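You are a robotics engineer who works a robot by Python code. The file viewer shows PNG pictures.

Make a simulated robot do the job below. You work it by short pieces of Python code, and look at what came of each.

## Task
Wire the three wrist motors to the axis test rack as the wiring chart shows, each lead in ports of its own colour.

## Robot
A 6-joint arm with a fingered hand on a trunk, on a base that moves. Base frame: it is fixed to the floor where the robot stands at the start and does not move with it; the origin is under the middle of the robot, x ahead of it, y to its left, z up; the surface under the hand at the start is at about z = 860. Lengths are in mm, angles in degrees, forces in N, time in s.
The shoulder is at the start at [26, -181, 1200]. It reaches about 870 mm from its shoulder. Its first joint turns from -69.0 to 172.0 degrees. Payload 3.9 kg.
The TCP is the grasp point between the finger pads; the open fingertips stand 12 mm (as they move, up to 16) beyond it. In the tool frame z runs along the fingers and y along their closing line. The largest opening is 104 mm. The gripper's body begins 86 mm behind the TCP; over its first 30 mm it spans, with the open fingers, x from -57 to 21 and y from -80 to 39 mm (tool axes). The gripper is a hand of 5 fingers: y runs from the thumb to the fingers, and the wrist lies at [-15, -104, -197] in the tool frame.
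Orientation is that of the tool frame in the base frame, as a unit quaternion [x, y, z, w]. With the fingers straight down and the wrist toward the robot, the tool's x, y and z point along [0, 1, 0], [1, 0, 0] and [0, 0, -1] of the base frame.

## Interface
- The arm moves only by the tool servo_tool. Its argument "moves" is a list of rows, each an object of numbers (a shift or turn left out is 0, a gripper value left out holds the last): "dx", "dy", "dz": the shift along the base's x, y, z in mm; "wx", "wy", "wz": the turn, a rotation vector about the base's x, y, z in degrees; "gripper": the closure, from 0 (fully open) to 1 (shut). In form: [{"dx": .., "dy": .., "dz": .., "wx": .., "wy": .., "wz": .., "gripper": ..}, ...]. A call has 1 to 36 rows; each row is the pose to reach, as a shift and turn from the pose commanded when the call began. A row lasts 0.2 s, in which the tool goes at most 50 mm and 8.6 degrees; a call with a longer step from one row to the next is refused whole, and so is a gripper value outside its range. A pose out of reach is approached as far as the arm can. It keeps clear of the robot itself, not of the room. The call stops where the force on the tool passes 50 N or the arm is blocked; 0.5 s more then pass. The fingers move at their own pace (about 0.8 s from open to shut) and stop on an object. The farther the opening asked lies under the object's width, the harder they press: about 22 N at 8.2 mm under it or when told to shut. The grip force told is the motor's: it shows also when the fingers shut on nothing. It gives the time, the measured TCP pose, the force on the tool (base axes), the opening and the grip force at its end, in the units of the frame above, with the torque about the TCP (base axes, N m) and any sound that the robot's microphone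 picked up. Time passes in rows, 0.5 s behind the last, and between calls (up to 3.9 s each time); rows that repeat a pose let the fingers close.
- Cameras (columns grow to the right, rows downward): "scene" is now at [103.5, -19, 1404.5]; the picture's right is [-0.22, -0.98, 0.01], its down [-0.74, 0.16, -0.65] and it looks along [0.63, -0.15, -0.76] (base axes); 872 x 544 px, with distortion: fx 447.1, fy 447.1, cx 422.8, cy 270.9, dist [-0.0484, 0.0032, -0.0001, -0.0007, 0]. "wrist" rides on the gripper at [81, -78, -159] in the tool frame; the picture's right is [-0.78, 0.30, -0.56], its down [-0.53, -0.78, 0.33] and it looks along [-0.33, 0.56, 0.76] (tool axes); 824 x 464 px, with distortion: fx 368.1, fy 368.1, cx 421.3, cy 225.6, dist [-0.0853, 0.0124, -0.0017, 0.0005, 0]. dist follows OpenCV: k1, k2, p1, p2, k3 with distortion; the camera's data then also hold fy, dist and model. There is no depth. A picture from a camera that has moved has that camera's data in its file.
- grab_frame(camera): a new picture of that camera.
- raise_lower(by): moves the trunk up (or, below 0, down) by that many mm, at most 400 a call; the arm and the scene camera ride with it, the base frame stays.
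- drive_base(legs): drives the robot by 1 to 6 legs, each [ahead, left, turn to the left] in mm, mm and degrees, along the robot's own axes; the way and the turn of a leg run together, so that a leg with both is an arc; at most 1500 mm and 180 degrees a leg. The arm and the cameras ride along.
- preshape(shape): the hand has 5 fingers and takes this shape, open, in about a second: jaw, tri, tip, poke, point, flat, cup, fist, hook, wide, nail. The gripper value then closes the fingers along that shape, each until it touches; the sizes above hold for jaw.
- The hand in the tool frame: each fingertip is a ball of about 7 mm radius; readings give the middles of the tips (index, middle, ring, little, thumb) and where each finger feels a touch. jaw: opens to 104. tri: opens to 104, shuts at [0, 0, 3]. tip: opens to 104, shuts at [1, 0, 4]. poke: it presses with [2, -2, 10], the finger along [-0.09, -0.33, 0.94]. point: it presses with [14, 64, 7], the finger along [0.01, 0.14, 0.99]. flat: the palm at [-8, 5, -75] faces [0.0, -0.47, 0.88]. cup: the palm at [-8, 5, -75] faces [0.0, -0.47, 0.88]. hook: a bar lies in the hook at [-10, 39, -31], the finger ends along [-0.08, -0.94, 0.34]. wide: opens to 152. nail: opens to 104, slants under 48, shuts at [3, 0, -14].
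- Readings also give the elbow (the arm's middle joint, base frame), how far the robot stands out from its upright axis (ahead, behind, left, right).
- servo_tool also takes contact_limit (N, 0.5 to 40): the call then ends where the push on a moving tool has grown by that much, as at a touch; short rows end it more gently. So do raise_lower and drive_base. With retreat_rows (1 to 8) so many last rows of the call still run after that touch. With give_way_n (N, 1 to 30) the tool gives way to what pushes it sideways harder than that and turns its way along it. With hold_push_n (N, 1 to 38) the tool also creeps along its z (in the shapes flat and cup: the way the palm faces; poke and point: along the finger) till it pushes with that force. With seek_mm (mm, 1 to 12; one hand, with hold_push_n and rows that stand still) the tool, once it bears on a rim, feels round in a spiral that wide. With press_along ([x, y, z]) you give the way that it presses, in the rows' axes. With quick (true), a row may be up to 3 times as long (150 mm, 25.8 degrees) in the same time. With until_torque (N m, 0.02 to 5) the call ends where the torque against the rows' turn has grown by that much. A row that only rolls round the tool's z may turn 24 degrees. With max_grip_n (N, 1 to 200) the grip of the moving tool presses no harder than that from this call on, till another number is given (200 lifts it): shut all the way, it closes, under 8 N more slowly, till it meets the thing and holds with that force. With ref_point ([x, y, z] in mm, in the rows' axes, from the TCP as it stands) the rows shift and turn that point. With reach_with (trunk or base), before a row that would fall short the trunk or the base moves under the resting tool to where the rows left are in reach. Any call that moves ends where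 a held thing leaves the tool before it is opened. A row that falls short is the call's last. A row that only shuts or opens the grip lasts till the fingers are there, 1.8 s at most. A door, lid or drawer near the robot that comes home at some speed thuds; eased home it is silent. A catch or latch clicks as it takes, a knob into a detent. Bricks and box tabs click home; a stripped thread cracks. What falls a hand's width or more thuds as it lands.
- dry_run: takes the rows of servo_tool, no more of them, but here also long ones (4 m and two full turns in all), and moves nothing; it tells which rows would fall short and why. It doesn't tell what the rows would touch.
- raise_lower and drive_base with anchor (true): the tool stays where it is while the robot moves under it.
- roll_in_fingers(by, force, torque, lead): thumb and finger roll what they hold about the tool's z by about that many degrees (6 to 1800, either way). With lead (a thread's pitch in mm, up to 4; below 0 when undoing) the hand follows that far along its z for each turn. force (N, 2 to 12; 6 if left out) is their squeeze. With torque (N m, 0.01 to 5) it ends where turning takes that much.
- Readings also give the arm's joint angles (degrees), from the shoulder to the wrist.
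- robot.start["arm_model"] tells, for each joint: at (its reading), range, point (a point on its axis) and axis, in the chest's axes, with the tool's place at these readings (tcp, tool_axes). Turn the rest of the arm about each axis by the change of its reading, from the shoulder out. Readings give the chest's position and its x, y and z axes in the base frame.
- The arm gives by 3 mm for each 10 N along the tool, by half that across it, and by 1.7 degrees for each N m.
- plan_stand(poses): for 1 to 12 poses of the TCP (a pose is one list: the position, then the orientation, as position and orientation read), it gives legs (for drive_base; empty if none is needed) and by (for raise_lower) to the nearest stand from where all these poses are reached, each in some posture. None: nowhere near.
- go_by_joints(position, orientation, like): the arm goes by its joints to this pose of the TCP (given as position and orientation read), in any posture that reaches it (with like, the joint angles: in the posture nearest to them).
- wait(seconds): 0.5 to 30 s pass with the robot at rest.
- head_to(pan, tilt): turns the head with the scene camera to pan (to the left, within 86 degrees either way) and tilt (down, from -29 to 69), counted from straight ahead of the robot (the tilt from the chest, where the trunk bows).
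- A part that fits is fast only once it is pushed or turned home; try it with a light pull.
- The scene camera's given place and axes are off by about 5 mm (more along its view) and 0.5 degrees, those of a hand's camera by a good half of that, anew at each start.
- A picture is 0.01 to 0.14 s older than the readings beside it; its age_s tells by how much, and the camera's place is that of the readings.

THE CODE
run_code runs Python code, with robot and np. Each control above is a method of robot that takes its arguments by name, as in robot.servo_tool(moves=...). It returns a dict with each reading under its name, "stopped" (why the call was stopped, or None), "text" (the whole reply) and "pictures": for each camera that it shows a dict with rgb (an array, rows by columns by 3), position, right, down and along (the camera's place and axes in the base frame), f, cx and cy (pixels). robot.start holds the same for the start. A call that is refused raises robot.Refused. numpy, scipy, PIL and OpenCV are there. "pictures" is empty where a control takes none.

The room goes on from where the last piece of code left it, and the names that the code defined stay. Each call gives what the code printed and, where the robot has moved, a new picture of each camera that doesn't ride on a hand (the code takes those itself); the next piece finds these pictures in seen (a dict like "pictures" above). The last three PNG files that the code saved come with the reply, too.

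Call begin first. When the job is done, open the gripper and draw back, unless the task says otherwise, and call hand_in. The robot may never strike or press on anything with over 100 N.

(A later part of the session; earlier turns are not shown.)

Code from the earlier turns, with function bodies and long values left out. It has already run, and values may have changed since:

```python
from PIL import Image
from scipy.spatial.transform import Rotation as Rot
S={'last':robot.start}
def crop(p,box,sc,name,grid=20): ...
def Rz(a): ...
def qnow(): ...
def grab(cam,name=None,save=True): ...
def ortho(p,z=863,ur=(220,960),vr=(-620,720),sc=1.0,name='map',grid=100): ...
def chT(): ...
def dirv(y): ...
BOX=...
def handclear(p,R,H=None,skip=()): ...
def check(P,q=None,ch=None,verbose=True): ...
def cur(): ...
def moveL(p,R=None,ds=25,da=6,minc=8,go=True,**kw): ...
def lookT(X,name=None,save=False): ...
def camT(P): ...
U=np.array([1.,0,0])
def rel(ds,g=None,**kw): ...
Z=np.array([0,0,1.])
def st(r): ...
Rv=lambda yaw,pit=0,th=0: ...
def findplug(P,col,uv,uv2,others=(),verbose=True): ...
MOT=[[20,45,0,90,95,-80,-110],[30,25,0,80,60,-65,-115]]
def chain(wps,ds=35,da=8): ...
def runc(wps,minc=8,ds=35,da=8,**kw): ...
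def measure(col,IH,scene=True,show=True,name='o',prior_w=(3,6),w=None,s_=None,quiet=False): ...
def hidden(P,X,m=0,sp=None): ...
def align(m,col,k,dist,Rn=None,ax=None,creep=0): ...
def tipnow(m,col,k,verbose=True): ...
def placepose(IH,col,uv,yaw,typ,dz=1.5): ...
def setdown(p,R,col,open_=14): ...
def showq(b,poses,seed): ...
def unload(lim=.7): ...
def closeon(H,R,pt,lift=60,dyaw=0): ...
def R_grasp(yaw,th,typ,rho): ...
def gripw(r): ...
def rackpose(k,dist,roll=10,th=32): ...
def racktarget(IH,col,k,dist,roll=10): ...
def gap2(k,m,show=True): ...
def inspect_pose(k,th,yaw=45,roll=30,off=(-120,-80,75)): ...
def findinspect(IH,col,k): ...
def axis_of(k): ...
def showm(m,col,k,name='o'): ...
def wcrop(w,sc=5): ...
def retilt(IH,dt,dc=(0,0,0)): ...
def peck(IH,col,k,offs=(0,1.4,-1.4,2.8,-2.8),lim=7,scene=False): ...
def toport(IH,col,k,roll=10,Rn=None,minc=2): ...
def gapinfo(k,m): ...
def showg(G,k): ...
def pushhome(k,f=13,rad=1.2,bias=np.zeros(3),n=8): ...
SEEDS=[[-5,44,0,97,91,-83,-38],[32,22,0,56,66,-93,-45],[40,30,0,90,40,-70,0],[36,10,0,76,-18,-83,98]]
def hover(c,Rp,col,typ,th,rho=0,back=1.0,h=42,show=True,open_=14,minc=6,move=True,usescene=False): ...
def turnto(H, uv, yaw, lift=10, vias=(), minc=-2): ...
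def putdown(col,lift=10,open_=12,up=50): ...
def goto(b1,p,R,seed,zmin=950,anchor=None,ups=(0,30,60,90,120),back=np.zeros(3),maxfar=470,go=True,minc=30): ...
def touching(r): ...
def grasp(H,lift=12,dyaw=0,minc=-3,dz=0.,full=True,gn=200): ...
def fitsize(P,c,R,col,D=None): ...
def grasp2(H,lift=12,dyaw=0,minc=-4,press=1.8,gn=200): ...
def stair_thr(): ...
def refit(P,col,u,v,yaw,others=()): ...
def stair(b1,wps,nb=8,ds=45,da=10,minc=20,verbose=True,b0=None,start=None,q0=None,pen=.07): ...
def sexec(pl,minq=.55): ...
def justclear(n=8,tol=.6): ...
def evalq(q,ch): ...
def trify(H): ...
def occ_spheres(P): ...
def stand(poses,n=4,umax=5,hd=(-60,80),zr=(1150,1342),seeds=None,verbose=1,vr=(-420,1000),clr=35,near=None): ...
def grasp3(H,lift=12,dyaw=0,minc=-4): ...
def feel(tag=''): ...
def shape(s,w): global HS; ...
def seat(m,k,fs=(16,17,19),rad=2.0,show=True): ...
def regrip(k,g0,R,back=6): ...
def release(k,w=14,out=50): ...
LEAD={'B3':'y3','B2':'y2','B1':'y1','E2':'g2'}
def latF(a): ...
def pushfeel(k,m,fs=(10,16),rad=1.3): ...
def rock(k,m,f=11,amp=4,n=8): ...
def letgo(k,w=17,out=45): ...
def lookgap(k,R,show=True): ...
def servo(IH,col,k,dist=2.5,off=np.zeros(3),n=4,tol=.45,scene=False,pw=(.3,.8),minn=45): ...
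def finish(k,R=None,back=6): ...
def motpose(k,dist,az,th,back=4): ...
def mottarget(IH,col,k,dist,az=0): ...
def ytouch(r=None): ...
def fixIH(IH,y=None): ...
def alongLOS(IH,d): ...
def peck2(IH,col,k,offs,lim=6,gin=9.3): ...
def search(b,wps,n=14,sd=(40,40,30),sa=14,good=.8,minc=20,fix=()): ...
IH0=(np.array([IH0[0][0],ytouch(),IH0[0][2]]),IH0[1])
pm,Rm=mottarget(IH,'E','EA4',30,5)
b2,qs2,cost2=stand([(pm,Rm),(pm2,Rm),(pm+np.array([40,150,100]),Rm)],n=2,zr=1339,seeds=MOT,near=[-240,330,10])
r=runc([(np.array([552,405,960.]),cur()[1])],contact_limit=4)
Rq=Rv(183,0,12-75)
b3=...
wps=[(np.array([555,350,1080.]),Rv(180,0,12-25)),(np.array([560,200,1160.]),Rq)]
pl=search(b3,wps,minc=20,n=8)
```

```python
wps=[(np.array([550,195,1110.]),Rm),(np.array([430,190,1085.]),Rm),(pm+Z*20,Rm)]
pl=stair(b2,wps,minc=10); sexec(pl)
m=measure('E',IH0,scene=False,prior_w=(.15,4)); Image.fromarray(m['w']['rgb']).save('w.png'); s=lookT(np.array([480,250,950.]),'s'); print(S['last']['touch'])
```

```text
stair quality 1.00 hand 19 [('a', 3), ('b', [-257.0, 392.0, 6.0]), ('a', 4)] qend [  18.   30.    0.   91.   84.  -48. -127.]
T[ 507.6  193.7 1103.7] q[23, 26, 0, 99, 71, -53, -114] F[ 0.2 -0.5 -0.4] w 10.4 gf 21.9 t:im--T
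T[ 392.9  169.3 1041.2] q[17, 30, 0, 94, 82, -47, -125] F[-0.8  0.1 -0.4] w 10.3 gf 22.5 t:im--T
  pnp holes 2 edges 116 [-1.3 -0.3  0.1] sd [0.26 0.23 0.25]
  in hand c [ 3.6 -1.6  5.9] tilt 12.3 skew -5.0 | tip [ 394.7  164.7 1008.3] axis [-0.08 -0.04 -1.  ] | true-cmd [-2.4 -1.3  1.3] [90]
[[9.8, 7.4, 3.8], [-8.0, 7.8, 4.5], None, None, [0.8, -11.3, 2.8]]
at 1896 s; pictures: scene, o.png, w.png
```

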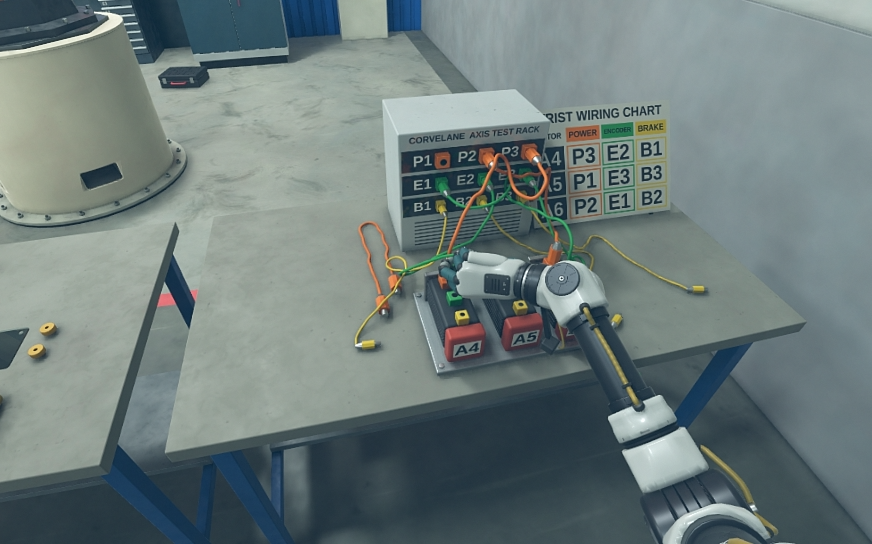

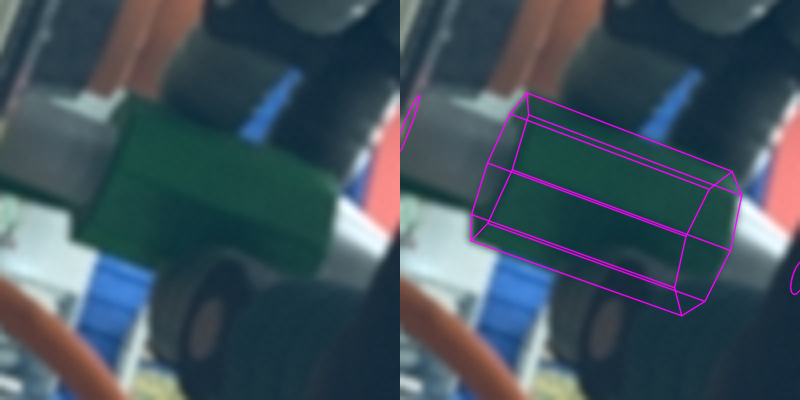

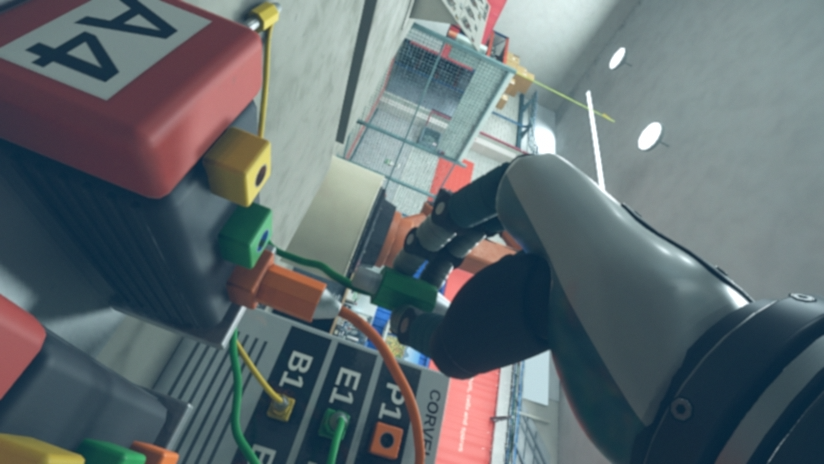

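```python
IH=m['IH']
p,R=align(m,'E','EA4',5); moveL(p,R,minc=0,settle=1,ds=12,contact_limit=5)
m,ok=peck2(IH,'E','EA4',[(-.3,0),(1.2,0),(-1.8,0),(2.6,0),(-3.2,0)]); print(ok)
if ok: r=rock('EA4',m)
G=gapinfo('EA4',m); showg(G,'EA4')
```

```text
check ok True {'m': 25.88, 'cl': 52.16, 'sc': 202.17, 'sv': 0.23} hand (22.1, 'A4ports', 0) jump 5 qend [  17.   28.    0.   82.   96.  -44. -146.]
T[396.5 171.  995.7] q[16, 28, 0, 84, 96, -44, -145] F[ 0.  -0.5 -0.3] w 10.2 gf 22.2 t:im--T
  PECK (-0.3, 0) start l,t -0.5 -0.1 | end l,t -0.1 0.7 | depth 8.0 gap 3.0 (n 44) F [0.3 0.8 1.5] []
True
T[396.1 171.7 976.5] q[17, 28, 0, 80, 100, -44, -152] F[-0.5  0.1  9.4] w 10.9 gf 21.7 t:im--T
  depth by hand 13.9 [] [7.4, 10.8, 3.4] [-1.7, -13.1, 2.2]
  gap 3.1 axis [ 0.2   0.07 -0.98] body off [-3.6 -1.   0. ] in hand [ 0.7 -3.2  1.2] [45]
at 1907 s; pictures: scene, o.png
```

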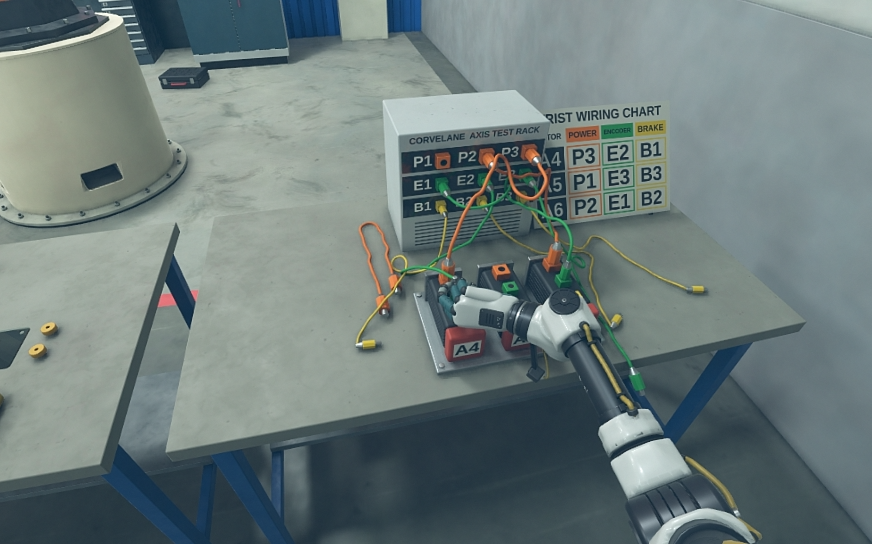

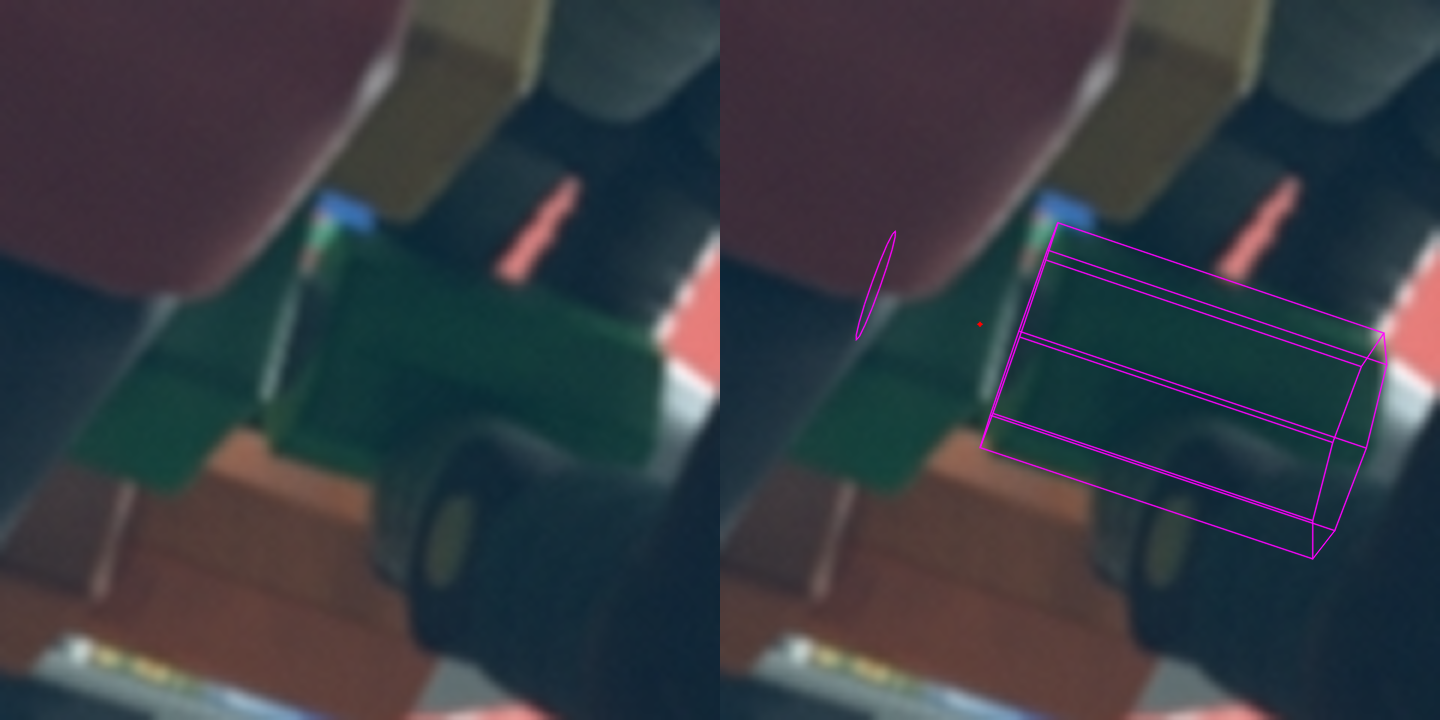

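```python
sn=pushfeel('EA4',m,fs=(16,17)); G=gapinfo('EA4',m); showg(G,'EA4')
```

```text
T[396.  171.2 973.7] q[17, 28, 0, 78, 101, -45, -153] F[-0.   0.1 15.5] w 10.8 gf 22.6 t:im--T
  heard: snap
   ['heard: snap']
  depth by hand 16.7 thumb [-1.7, -13.1, 2.2]
  gap 0.1 axis [ 0.09  0.02 -1.  ] body off [-1.3 -0.1  0. ] in hand [-0.6 -2.1  3.2] [37]
at 1910 s; pictures: scene, o.png
```

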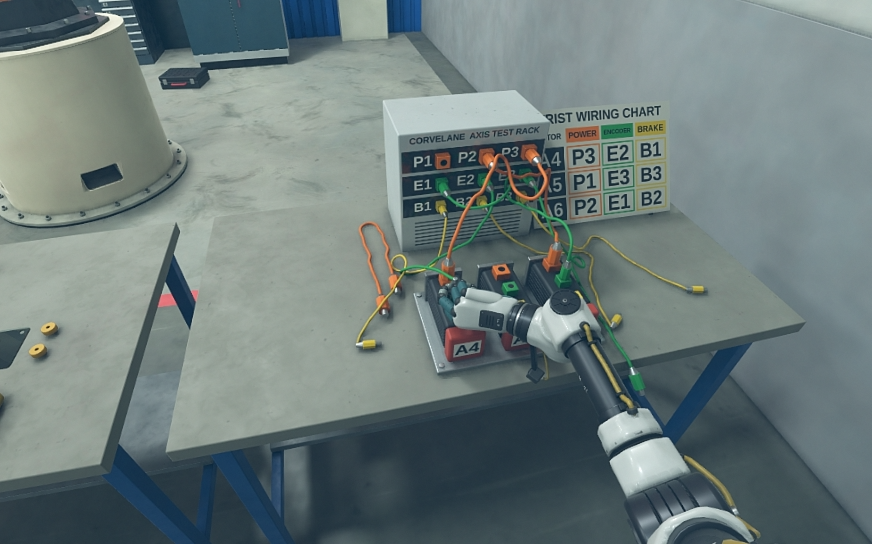

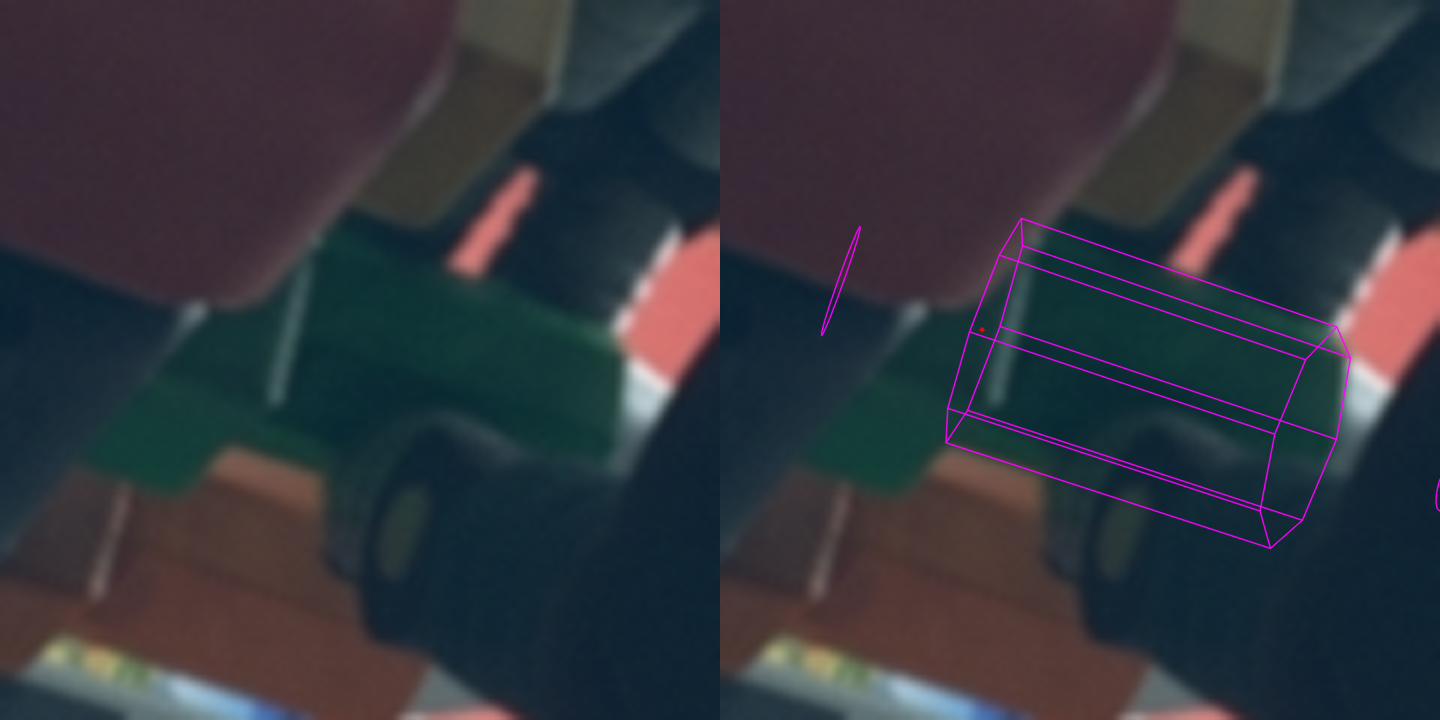

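```python
LEAD['EA4']='g2'
release('EA4')
rel([Z*15-U*10,Z*35-U*20,Z*60-U*30,Z*90-U*40],contact_limit=6)
s=lookT(np.array([520,300,880.]),'s'); ortho(s,868,(330,830),(100,500),2.4,'map')
Image.fromarray(crop(s,(340,150,560,370),5,None,0)).save('o.png')
```

```text
T[395.8 170.7 974.1] q[17, 28, 0, 79, 100, -45, -152] F[-1.3  0.9 10.3] w 10.8 gf 22.1 t:im--T
T[395.7 170.4 974.4] q[17, 28, 0, 79, 100, -45, -152] F[ 0.1 -0.9  7.4] w 10.6 gf 22.1 t:im--T
T[397.9 171.1 974.4] q[17, 28, 0, 79, 100, -45, -152] F[-0.   0.3  0.4] w 30.2 gf 0.1 mF[-0.1 -0.2  0.3]
T[ 347.8  165.6 1011.2] q[6, 35, 0, 98, 98, -38, -140] F[ 0.3 -1.2  0.2] w 30.2 gf 0.1
   []
T[ 307.2  164.5 1101.2] q[-2, 50, 0, 118, 90, -27, -116] F[-0.1  0.1 -0.1] w 30.2 gf 0.1
at 1924 s; pictures: scene, map.png, o.png
```

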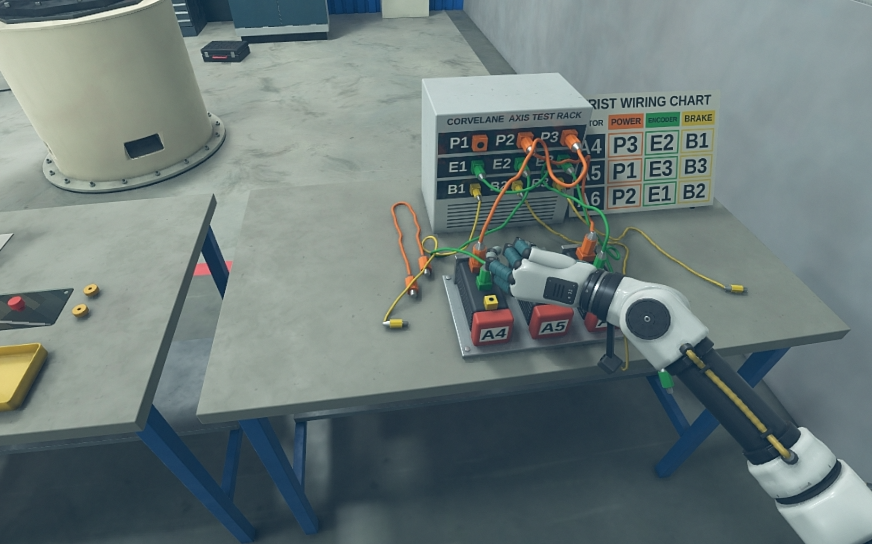

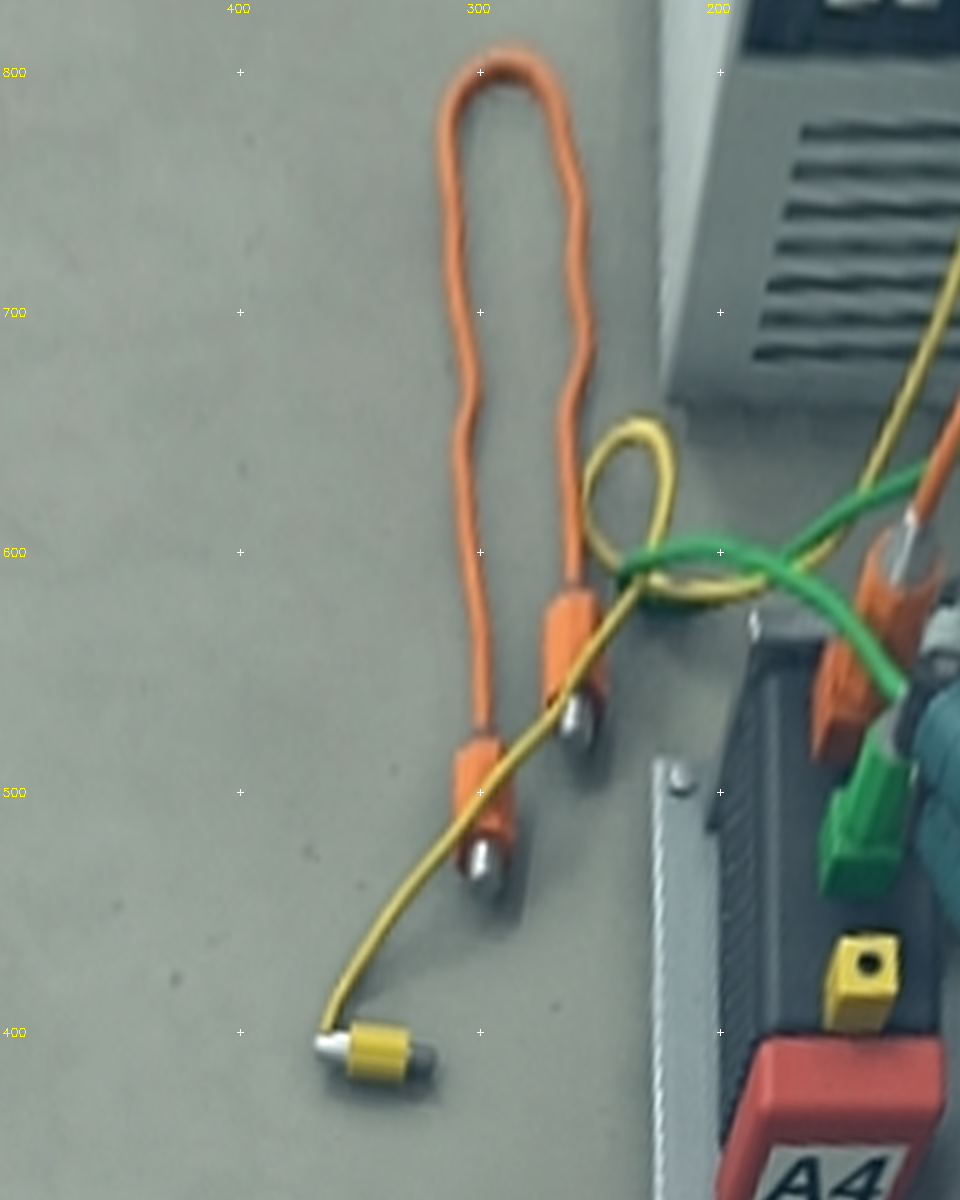

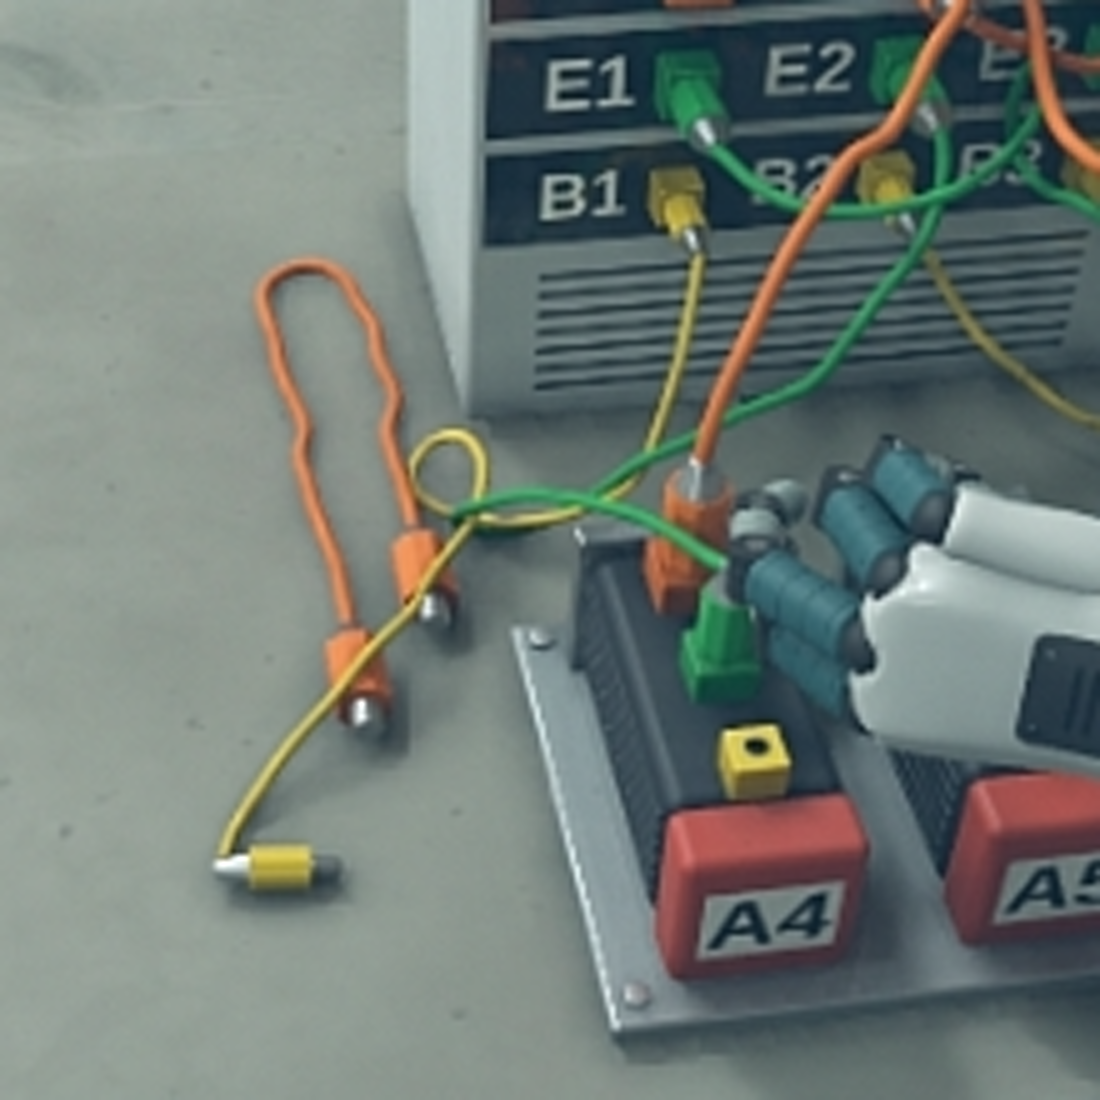

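```python
cy,Ry3=refit(s,'B',390,342,262)
BOX['EA4cord']=([400,165,990],[480,235,1025])
for yaw in (165,180):
  Rg=R_grasp(yaw,32,'P',0); pg=np.array([370,372,873.])
  for az in (10,25):
    pm,Rm=motpose('BA4',20,az,32,back=1.5); pm2,_=motpose('BA4',-13,az,32,back=1.5)
    print(yaw,az,handclear(pg,Rg,skip=('table',)),handclear(pm2,Rm,skip=('A4ports',)))
    b,qs,cost=stand([(pg,Rg),(pg+Z*60,Rg),(pm,Rm),(pm2,Rm)],n=2,zr=1339,seeds=[SEEDS[0],MOT[0]])
```

```text
fit B [392.4 342.3 868.1] axis [-0.11 -0.99 -0.  ] yaw 263.8 n [40] mad 0.07 sd [0.4  0.23 0.4  0.67 1.61]
165 10 (14.4, 'EA4cord', 40) (16.4, 'A4body', 0)
  cost 65.2 base [-151.  305.   17. 1339.]
       [45, 0, 0, 42, 46, -91, -49] m 23 cl -43 sc 209 sv 0.15 det -0.9
       [42, 1, 0, 59, 49, -100, -39] m 15 cl 2 sc 203 sv 0.25 det -1.2
       [-21, 49, 0, 128, 57, -31, -83] m 16 cl 114 sc 160 sv 0.21 det -0.2
       [-20, 43, 0, 124, 61, -33, -92] m 20 cl 85 sc 164 sv 0.23 det -0.3
165 25 (14.4, 'EA4cord', 40) (16.4, 'A4body', 0)
  cost 65.1 base [-140.  347.   11. 1339.]
       [45, -1, 0, 42, 45, -94, -52] m 21 cl -43 sc 207 sv 0.15 det -0.9
       [42, 0, 0, 59, 48, -104, -42] m 11 cl 2 sc 201 sv 0.25 det -1.2
       [-12, 60, 0, 117, 106, -41, -124] m 27 cl 101 sc 247 sv 0.18 det -0.3
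       [-11, 53, 0, 113, 102, -46, -127] m 31 cl 72 sc 242 sv 0.23 det -0.4
180 10 (35.1, 'EA4cord', 40) (16.4, 'A4body', 0)
  cost 42.4 base [-129.  232.   27. 1339.]
       [48, 2, 0, 37, 47, -93, -55] m 22 cl -22 sc 219 sv 0.11 det -0.7
       [42, 3, 0, 58, 51, -104, -43] m 11 cl 15 sc 208 sv 0.23 det -1.2
       [-32, 43, 0, 135, 27, -29, -60] m 9 cl 114 sc 102 sv 0.16 det -0.2
       [-31, 36, 0, 131, 33, -29, -72] m 13 cl 85 sc 102 sv 0.23 det -0.2
180 25 (35.1, 'EA4cord', 40) (16.4, 'A4body', 0)
  cost 45.1 base [-105.  379.    8. 1339.]
       [49, -4, 0, 33, 40, -102, -66] m 13 cl -21 sc 215 sv 0.09 det -0.6
       [44, -3, 0, 55, 44, -114, -55] m 1 cl 15 sc 204 sv 0.22 det -1.1
       [-17, 70, 0, 117, 120, -37, -135] m 27 cl 101 sc 253 sv 0.14 det -0.2
       [-16, 60, 0, 114, 112, -43, -135] m 30 cl 72 sc 252 sv 0.20 det -0.3
at 1924 s; pictures: none, as the robot has not moved
```

```python
for yaw,th in ((150,15),(175,15),(200,15),(175,8)):
    Rg=R_grasp(yaw,th,'P',0); pg=np.r_[np.array([394,368])+26*dirv(yaw)[:2],873.]
    print(yaw,th,handclear(pg,Rg,skip=('table',)))
    b,qs,cost=stand([(pg,Rg),(pg+Z*60,Rg)],n=3,zr=1339,seeds=[SEEDS[0],SEEDS[1]],near=[-150,400,30])
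for az in (5,20):
    pm,Rm=motpose('BA4',20,az,15,back=1.5); pm2,_=motpose('BA4',-13,az,15,back=1.5)
    print(az,handclear(pm2,Rm,skip=('A4ports',)))
    b,qs,cost=stand([(pm,Rm),(pm2,Rm)],n=2,zr=1339,seeds=MOT,near=[-200,400,20])
```

```text
150 15 (29.0, 'EA4cord', 40)
  cost 17.0 base [-144.  386.   25. 1339.]
       [13, 16, 0, 93, 47, -81, -27] m 33 cl -9 sc 130 sv 0.44 det -1.2
       [14, 19, 0, 101, 50, -87, -20] m 28 cl 30 sc 145 sv 0.41 det -1.0
175 15 (29.0, 'EA4cord', 40)
  cost 20.6 base [-113.  443.   34. 1339.]
       [-1, 43, 0, 98, 78, -78, -43] m 37 cl -14 sc 233 sv 0.31 det -0.8
       [-3, 52, 0, 106, 87, -75, -36] m 38 cl 29 sc 261 sv 0.25 det -0.6
200 15 (33.4, 'EA4cord', 41)
  cost 10.1 base [ -91.  373.   43. 1339.]
       [-1, 43, 0, 98, 81, -88, -56] m 27 cl 1 sc 233 sv 0.30 det -0.9
       [-3, 53, 0, 106, 91, -85, -49] m 30 cl 41 sc 262 sv 0.24 det -0.6
175 8 (30.5, 'EA4cord', 40)
  cost 16.0 base [-123.  379.   32. 1339.]
       [7, 27, 0, 99, 59, -85, -44] m 30 cl -8 sc 163 sv 0.39 det -1.0
       [7, 32, 0, 107, 64, -87, -36] m 28 cl 34 sc 184 sv 0.33 det -0.8
5 (15.5, 'A4body', 0)
  cost 0.1 base [-217.  369.    2. 1339.]
       [4, 26, 0, 107, 77, -45, -128] m 37 cl 97 sc 148 sv 0.25 det -0.7
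       [3, 24, 0, 102, 81, -44, -136] m 36 cl 72 sc 143 sv 0.25 det -0.7
20 (15.5, 'A4body', 0)
  cost 0.1 base [-205.  314.    5. 1339.]
       [6, 28, 0, 104, 89, -55, -138] m 34 cl 85 sc 162 sv 0.29 det -0.8
       [6, 26, 0, 99, 91, -55, -145] m 27 cl 57 sc 156 sv 0.29 det -0.9
at 1924 s; pictures: none, as the robot has not moved
```

```python
for uv,yaw in (((300,380),180),((310,430),180),((350,460),195),((290,340),190)):
    Rg=R_grasp(yaw,15,'P',0); pg=np.r_[uv,873.]
    print(uv,yaw,handclear(pg,Rg,skip=('table',)))
    b,qs,cost=stand([(pg,Rg),(pg+Z*60,Rg)],n=2,zr=1339,seeds=[SEEDS[0],SEEDS[1]],near=[-200,400,30])
RN=R_grasp(264,-15,'N',0); pn=np.array([392,343,873.])
b,qs,cost=stand([(pn,RN),(pn+Z*70,RN),(np.array([320,440,880.]),Rz(-75)@RN)],n=3,zr=1339,near=[-250,600,10]); print(handclear(pn,RN,skip=('table',)))
```

```text
(300, 380) 180 (56.6, 'EA4cord', 40)
  cost 7.9 base [-180.  436.   36. 1339.]
       [-1, 43, 0, 97, 79, -80, -46] m 35 cl 5 sc 234 sv 0.31 det -0.9
       [-2, 52, 0, 105, 87, -77, -39] m 38 cl 47 sc 261 sv 0.25 det -0.6
(310, 430) 180 (98.6, 'EA4cord', 40)
  cost 0.1 base [-153.  438.   35. 1339.]
       [3, 33, 0, 100, 70, -85, -42] m 30 cl 38 sc 187 sv 0.36 det -0.9
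       [3, 40, 0, 108, 76, -86, -34] m 29 cl 71 sc 210 sv 0.30 det -0.8
(350, 460) 195 (125.1, 'EA4cord', 41)
  cost 0.2 base [-140.  445.   44. 1339.]
       [4, 40, 0, 92, 79, -87, -53] m 28 cl 81 sc 231 sv 0.31 det -1.0
       [3, 48, 0, 101, 86, -87, -45] m 28 cl 96 sc 254 sv 0.27 det -0.8
(290, 340) 190 (32.3, 'EA4cord', 40)
  cost 18.3 base [-113.  424.   31. 1339.]
       [-7, 39, 0, 108, 77, -87, -51] m 28 cl -11 sc 205 sv 0.30 det -0.8
       [-7, 50, 0, 116, 87, -84, -43] m 28 cl 31 sc 228 sv 0.24 det -0.6
  cost 0.2 base [-276.  635.   20. 1339.]
       [19, 35, 0, 66, 38, -50, 16] m 58 cl 53 sc 247 sv 0.27 det -0.9
       [17, 41, 0, 78, 39, -59, 24] m 56 cl 62 sc 262 sv 0.31 det -0.9
       [19, 6, 0, 74, -33, -87, 105] m 21 cl 102 sc 115 sv 0.42 det -1.5
(41.5, 'EA4cord', 31)
at 1924 s; pictures: none, as the robot has not moved
```

```python
b=np.array([-250,640,17,1339.])
wps=[(np.array([330,260,1120.]),Rv(160,0,15-55)),(np.array([370,340,1070.]),Rv(105,0,10)),(pn+Z*110,RN)]
pl=search(b,wps,minc=30,n=8); shape('tip',30); sexec(pl)
H=hover(cy,Ry3,'B','N',-15,back=0,open_=14)
```

```text
search 1 tries 1 s [[330.0, 260.0, 1120.0], [370.0, 340.0, 1070.0], [392.0, 343.0, 983.0]]
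  stair quality 1.00 hand 34 [('a', 6), ('b', [-251.0, 547.0, 13.0]), ('a', 5), ('b', [-250.0, 640.0, 17.0]), ('a', 5)] qend [ 17.  42.   0.  87.  40. -65.  26.]
T[ 307.1  164.5 1101.4] q[-2, 50, 0, 118, 90, -27, -116] F[0.7 0.1 0.6] w 27.4 gf 0.0 mF[-0.  -0.2  0.2]
T[ 335.9  269.3 1112.4] q[31, -4, 0, 111, 13, -94, -61] F[ 0.4  0.2 -0.3] w 28.4 gf 0.2
T[ 361.   321.2 1083.2] q[28, 31, 0, 103, 39, -88, -6] F[0.5 0.3 0.3] w 28.4 gf 0.0
T[391.3 344.5 984.8] q[17, 41, 0, 89, 39, -67, 27] F[ 0.1  0.3 -0.5] w 28.4 gf 0.0
check ok True {'m': 51.41, 'cl': 71.62, 'sc': 229.33, 'sv': 0.34} hand (30.8, 'EA4cord', 27) jump 3 qend [ 12.  36.   0.  84.  35. -58.  25.]
T[376.1 353.4 914.5] q[12, 36, 0, 85, 34, -59, 26] F[-0.5 -0.2 -0.2] w 28.4 gf 0.0 mF[-0.1 -0.3 -0.4]
  fit B [392.6 343.4 868.1] axis [-0.07 -1.   -0.04] yaw 266.2 n [115] mad 0.23 sd [0.04 0.07 0.03 0.58 0.36]
  cam-cmd [0.9 2.2 0.1] shift [0.2 1.1 0. ]
at 1944 s; pictures: scene, o.png
```

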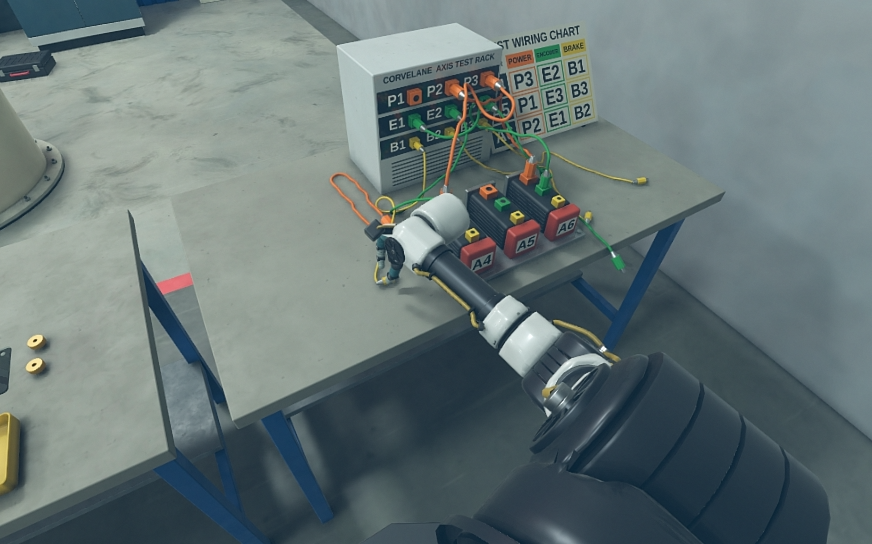

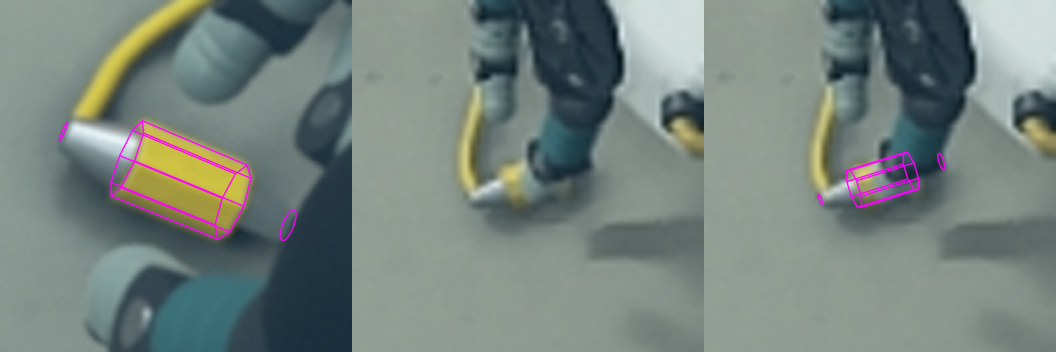

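```python
IH0=grasp3(H,lift=6); print(H['held'],H['ok'])
if H['held']:
    turnto(H,(335,450),186,lift=6,vias=[((365,410),235,7)],minc=0)
    putdown('B',lift=6,open_=12,up=50)
w=grab('wrist','w')
```

```text
check ok True {'m': 56.85, 'cl': 48.32, 'sc': 234.28, 'sv': 0.3} hand (8.4, 'table', 0) jump 5 qend [ 18.  34.   0.  72.  38. -53.  14.]
T[391.8 340.8 880.6] q[17, 34, 0, 73, 38, -54, 14] F[ 0.4 -0.1 -0.4] w 28.4 gf 0.0
T[391.  342.5 873.5] q[17, 33, 0, 72, 38, -53, 14] F[ 0.7 -0.6 -0.6] w 28.4 gf 0.1
  STOPPED: stopped in row 7: the force on the tool changed by as much as was asked; the commanded pos
    None
  clear at 872.2 (touch 872.6)
T[393.1 341.3 872.2] q[17, 33, 0, 72, 38, -53, 14] F[-0.5 -0.  -0.3] w 10.0 gf 22.1 t:i---T mF[ 0.   0.1 -0.1]
T[392.1 341.4 879.9] q[17, 34, 0, 73, 38, -54, 14] F[-0.3  0.1 -0.6] w 10.0 gf 21.8 t:i---T mF[ 0.5 -0.3 -0.1]
  IH [-0.1 -0.3  3.7] touch widths [16.7 15.8 16.4 16.2] [[1.4, 6.7, 4.5], None, None, None, [0.2, -9.5, 3.4]]
True True
check ok True {'m': 13.69, 'cl': 70.23, 'sc': 100.92, 'sv': 0.34} hand (9.0, 'table', 0) jump 11 qend [ 21.   0.   0.  72. -39. -87. 106.]
T[333.3 451.2 879.4] q[21, 0, 0, 73, -39, -87, 106] F[ 0.1 -0.5 -1. ] w 10.0 gf 22.0 t:i---T
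T[332.9 450.6 874.4] q[21, 0, 0, 72, -39, -86, 106] F[ 0.8 -1.   0.1] w 10.0 gf 21.6 t:i---T
T[331.6 451.2 874.6] q[21, 0, 0, 72, -39, -86, 106] F[-0.1 -0.8 -0.4] w 27.5 gf 0.0 mF[ 0.2 -0.4  0. ]
T[332.  452.  925.4] q[22, 0, 0, 80, -39, -94, 100] F[ 0.  -1.1  0.4] w 27.5 gf 0.1
at 1965 s; pictures: scene, w.png
```

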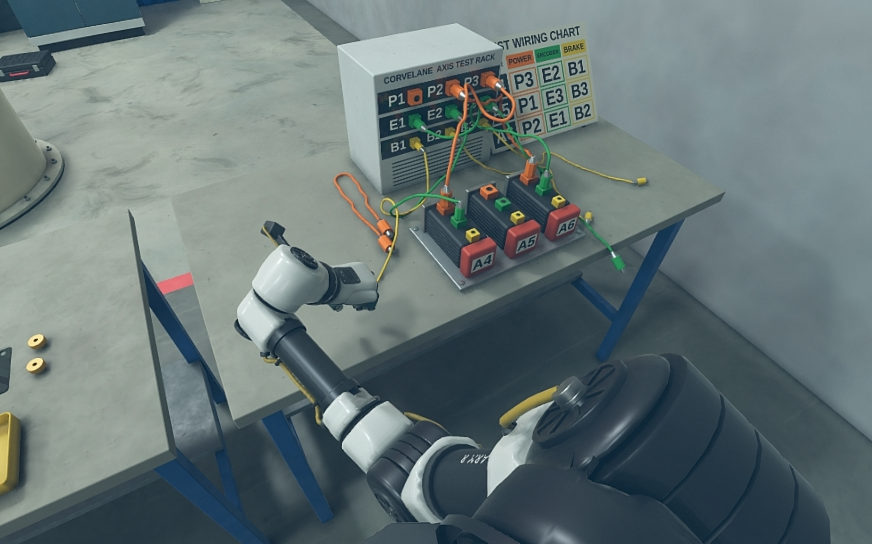

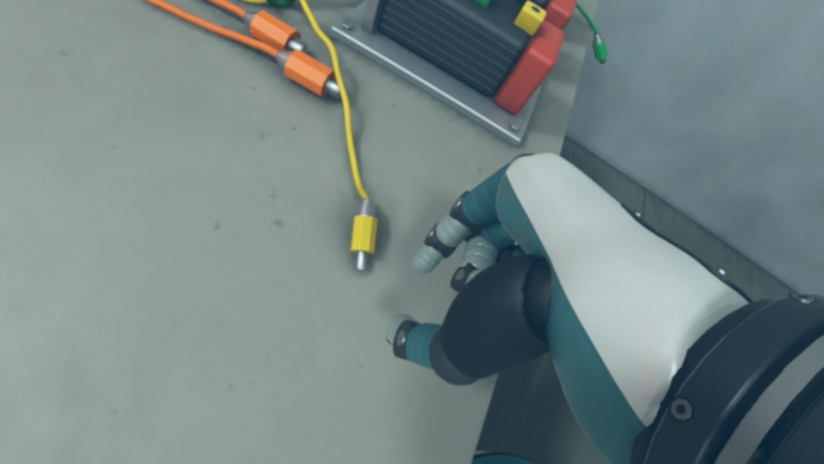

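```python
w0=grab('wrist','w',False); wt=camT(w0)
ca,Ra=findplug(w0,'P',(309,73),(335,90)); cb,Rb=findplug(w0,'P',(271,30),(297,46)); cy,Ry3=findplug(w0,'B',(364,233),(361,263))
RN=R_grasp(180,-15,'N',0); pa=np.r_[ca[:2],875]; pb=np.r_[cb[:2],875]
print(handclear(pa,RN,skip=('table',)),handclear(pb,RN,skip=('table',)))
b,qs,cost=stand([(pa,RN),(pb,RN),(pb+Z*60,RN),(np.array([480,560,885.]),Rz(0)@RN),(np.array([560,480,885.]),RN)],n=3,zr=1339,seeds=[qnow(),SEEDS[3]],near=[-100,800,5])
```

```text
fit P [484.6 304.5 878.1] axis [-1.   -0.01  0.  ] yaw 180.4 n [135] mad 0.14 sd [0.4  0.62 0.59 0.34 0.37]
  fit P [539.6 276.9 871.9] axis [-1.   -0.01 -0.03] yaw 180.3 n [100] mad 0.12 sd [0.47 0.61 0.51 0.31 0.39]
  fit B [374.8 408.8 873.6] axis [-0.42  0.87 -0.26] yaw 115.7 n [104] mad 0.13 sd [0.15 0.88 1.35 1.46 0.38]
(38.3, 'EA4cord', 15) (25.6, 'A4fl', 21)
  cost 0.7 base [ -95.  755.   21. 1339.]
       [7, 38, 0, 72, -2, -78, 112] m 37 cl 85 sc 240 sv 0.32 det -1.0
       [25, 35, 0, 47, -7, -67, 104] m 45 cl 57 sc 264 sv 0.22 det -0.9
       [22, 40, 0, 61, -2, -78, 102] m 37 cl 64 sc 276 sv 0.26 det -1.0
       [19, 5, 0, 76, -35, -94, 112] m 19 cl 105 sc 109 sv 0.43 det -1.5
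       [31, 15, 0, 54, -26, -83, 111] m 32 cl 107 sc 193 sv 0.30 det -1.4
at 1965 s; pictures: none, as the robot has not moved
```

```python
wps=[(np.array([380,420,990.]),RN),(np.array([486,300,985.]),RN)]
pl=search(b,wps,minc=20,n=6); sexec(pl)
ca=np.array([488,299,872.3]); H=hover(ca,Rz(180),'P','N',-15,back=0,open_=14)
w0=grab('wrist','w')
```

```text
search: none
Traceback (most recent call last):
  File "code298", line 2, in <module>
    pl=search(b,wps,minc=20,n=6); sexec(pl)
                                  ~~~~~^^^^
  File "code185", line 37, in sexec
    assert pl and pl['qual']>minq and pl['hc']>pl['minc'],'bad plan'
           ^^^^^^^^^^^^^^^^^^^^^^^^^^^^^^^^^^^^^^^^^^^^^^
AssertionError: bad plan
at 1965 s; pictures: none, as the robot has not moved
```

```python
print(evalq(qnow(),chT())); print(np.round(Rot.from_matrix(RN@cur()[1].T).as_rotvec()*57.3))
pl=stair(b,wps)
wps=[(np.array([400,380,960.]),RN),(np.array([480,310,950.]),RN)]
P=chain(wps); check(P); pl=stair(b,wps)
```

```text
{'m': np.float64(14.1105), 'cl': np.float64(147.7642486621155), 'sc': np.float64(114.01302497692788), 'sv': np.float64(0.452485054847155), 'det': np.float64(-1.5062047630389355)}
[-0. -0. -6.]
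  stair quality 1.00 hand 19 [('a', 5), ('b', [-95.0, 755.0, 21.0]), ('a', 1)] qend [  5.  50.   0.  89.  11. -94. 112.]
check ok False {'m': -0.5, 'cl': 109.85, 'sc': 144.48, 'sv': 0.01} hand (26.0, 'EA4cord', 15) jump 32 qend [ 68.  16.   0.   2. -37. -60. 115.]
  stair quality 1.00 hand 26 [('a', 4), ('b', [-95.0, 755.0, 21.0]), ('a', 2)] qend [  4.  46.   0.  87.   6. -91. 113.]
at 1965 s; pictures: none, as the robot has not moved
```

```python
sexec(pl)
ca=np.array([488,299,872.3]); H=hover(ca,Rz(180),'P','N',-15,back=0,open_=14)
w0=grab('wrist','w')
```

```text
T[425.5 357.6 957.6] q[40, 13, 0, 54, -29, -88, 104] F[ 0.4  0.4 -0.1] w 27.5 gf 0.1
T[480.7 311.7 950.8] q[2, 47, 0, 89, 8, -92, 114] F[-0.   0.1 -0.1] w 27.5 gf 0.1
check ok True {'m': 25.98, 'cl': 98.06, 'sc': 246.65, 'sv': 0.29} hand (29.6, 'EA4cord', 15) jump 5 qend [  8.  40.   0.  79.  -0. -86. 111.]
T[497.5 317.9 916.6] q[8, 40, 0, 80, 0, -87, 111] F[ 0.1  0.2 -0.4] w 37.1 gf 0.1 mF[ 0.7 -0.6  0.2]
  fit P [489.6 298.7 872.3] axis [-1.   -0.01  0.  ] yaw 180.4 n [153] mad 0.34 sd [0.08 0.05 0.04 0.38 0.23]
  cam-cmd [ 2.9  0.8 -0.7] shift [ 1.6 -0.3  0. ]
at 1974 s; pictures: scene, o.png, w.png
```

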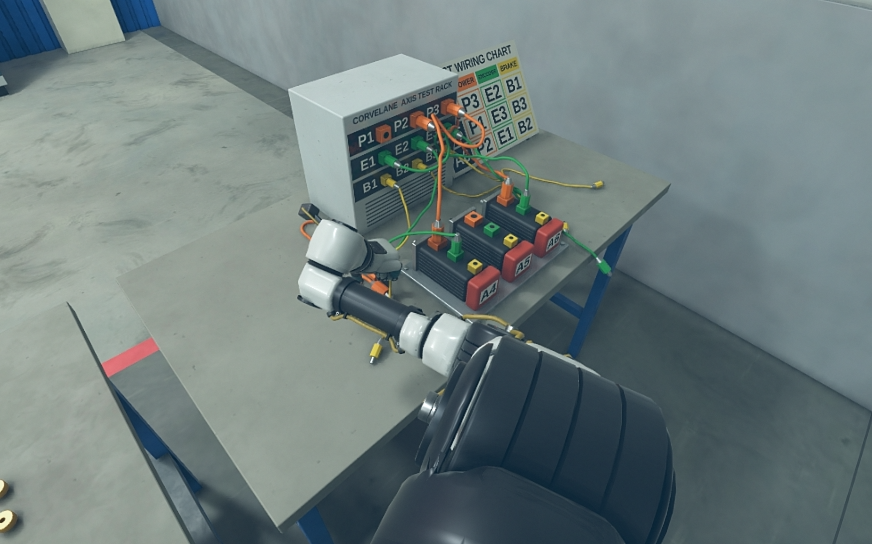

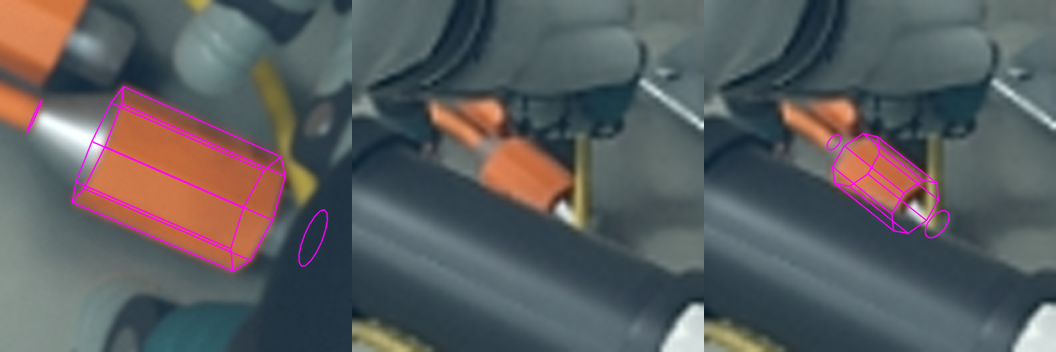

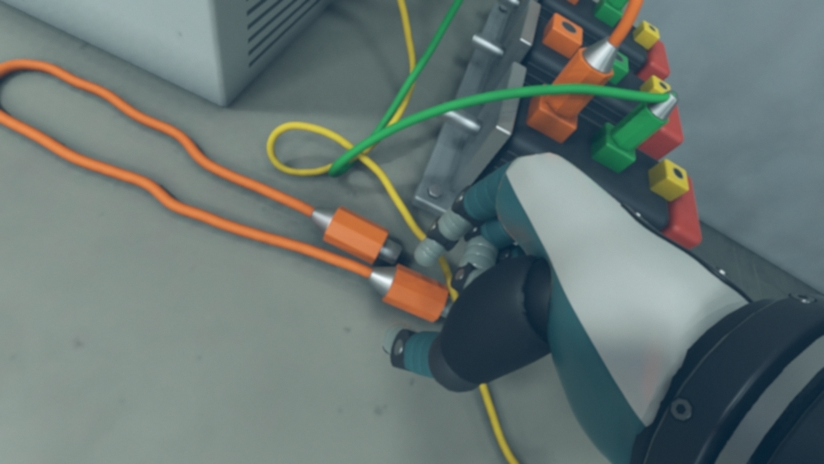

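```python
H['back']=4
IH0=grasp3(H,lift=10); print(H['held'],H['ok'])
if H['held']:
    turnto(H,(500,560),168,lift=10,vias=[((505,350),178,16),((505,460),172,14)],minc=0)
    putdown('P',lift=10,open_=12,up=60)
w=grab('wrist','w'); s=lookT(np.array([560,420,870.]),'s')
```

```text
check ok True {'m': 30.94, 'cl': 77.56, 'sc': 246.57, 'sv': 0.3} hand (8.4, 'table', 0) jump 3 qend [  7.  39.   0.  72.  -1. -79. 111.]
T[491.5 298.4 880.1] q[6, 40, 0, 73, 0, -79, 112] F[0.9 0.2 0.2] w 33.2 gf 0.1
T[492.5 298.1 872.7] q[6, 39, 0, 72, -1, -78, 112] F[0.1 0.7 0.7] w 37.3 gf 0.0
  STOPPED: stopped in row 7: the force on the tool changed by as much as was asked; the commanded pos
    None
T[491.5 298.4 874.8] q[6, 39, 0, 72, -1, -78, 112] F[-0.1  0.4 -0.5] w 37.3 gf 0.1
T[491.4 298.4 874.7] q[6, 39, 0, 72, -1, -78, 112] F[-1.   0.   0.2] w 20.8 gf 21.7 t:i---T mF[0.  0.  0.2]
T[491.2 299.5 883.9] q[6, 40, 0, 74, 0, -80, 112] F[ 1.2  0.1 -0.7] w 20.2 gf 21.9 t:i---T mF[-0.3 -0.3 -0.1]
  IH [-3.5 -0.3  1.1] touch widths [24.3 24.3 25.4 23.5] [[1.7, 12.9, 4.1], None, None, None, [2.5, -10.6, 3.5]]
True True
check ok True {'m': 16.94, 'cl': 96.53, 'sc': 143.92, 'sv': 0.32} hand (12.8, 'table', 0) jump 3 qend [ 27.   5.   0.  64. -35. -98. 123.]
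T[501.  559.8 885.6] q[26, 5, 0, 66, -34, -99, 122] F[-0.4 -0.5 -1.3] w 18.9 gf 22.2 t:i---T
T[502.3 559.8 875. ] q[26, 5, 0, 64, -34, -97, 123] F[-0.9  0.4 -0.6] w 18.8 gf 22.4 t:i---T
T[502.3 559.8 875.1] q[26, 5, 0, 64, -34, -97, 123] F[-0.3 -0.   0.1] w 35.8 gf 0.1 mF[-0.2 -0.  -0.1]
T[501.5 560.2 935. ] q[27, 6, 0, 73, -35, -106, 117] F[-0.5  0.7 -0.3] w 35.8 gf 0.1
at 1990 s; pictures: scene, w.png
```

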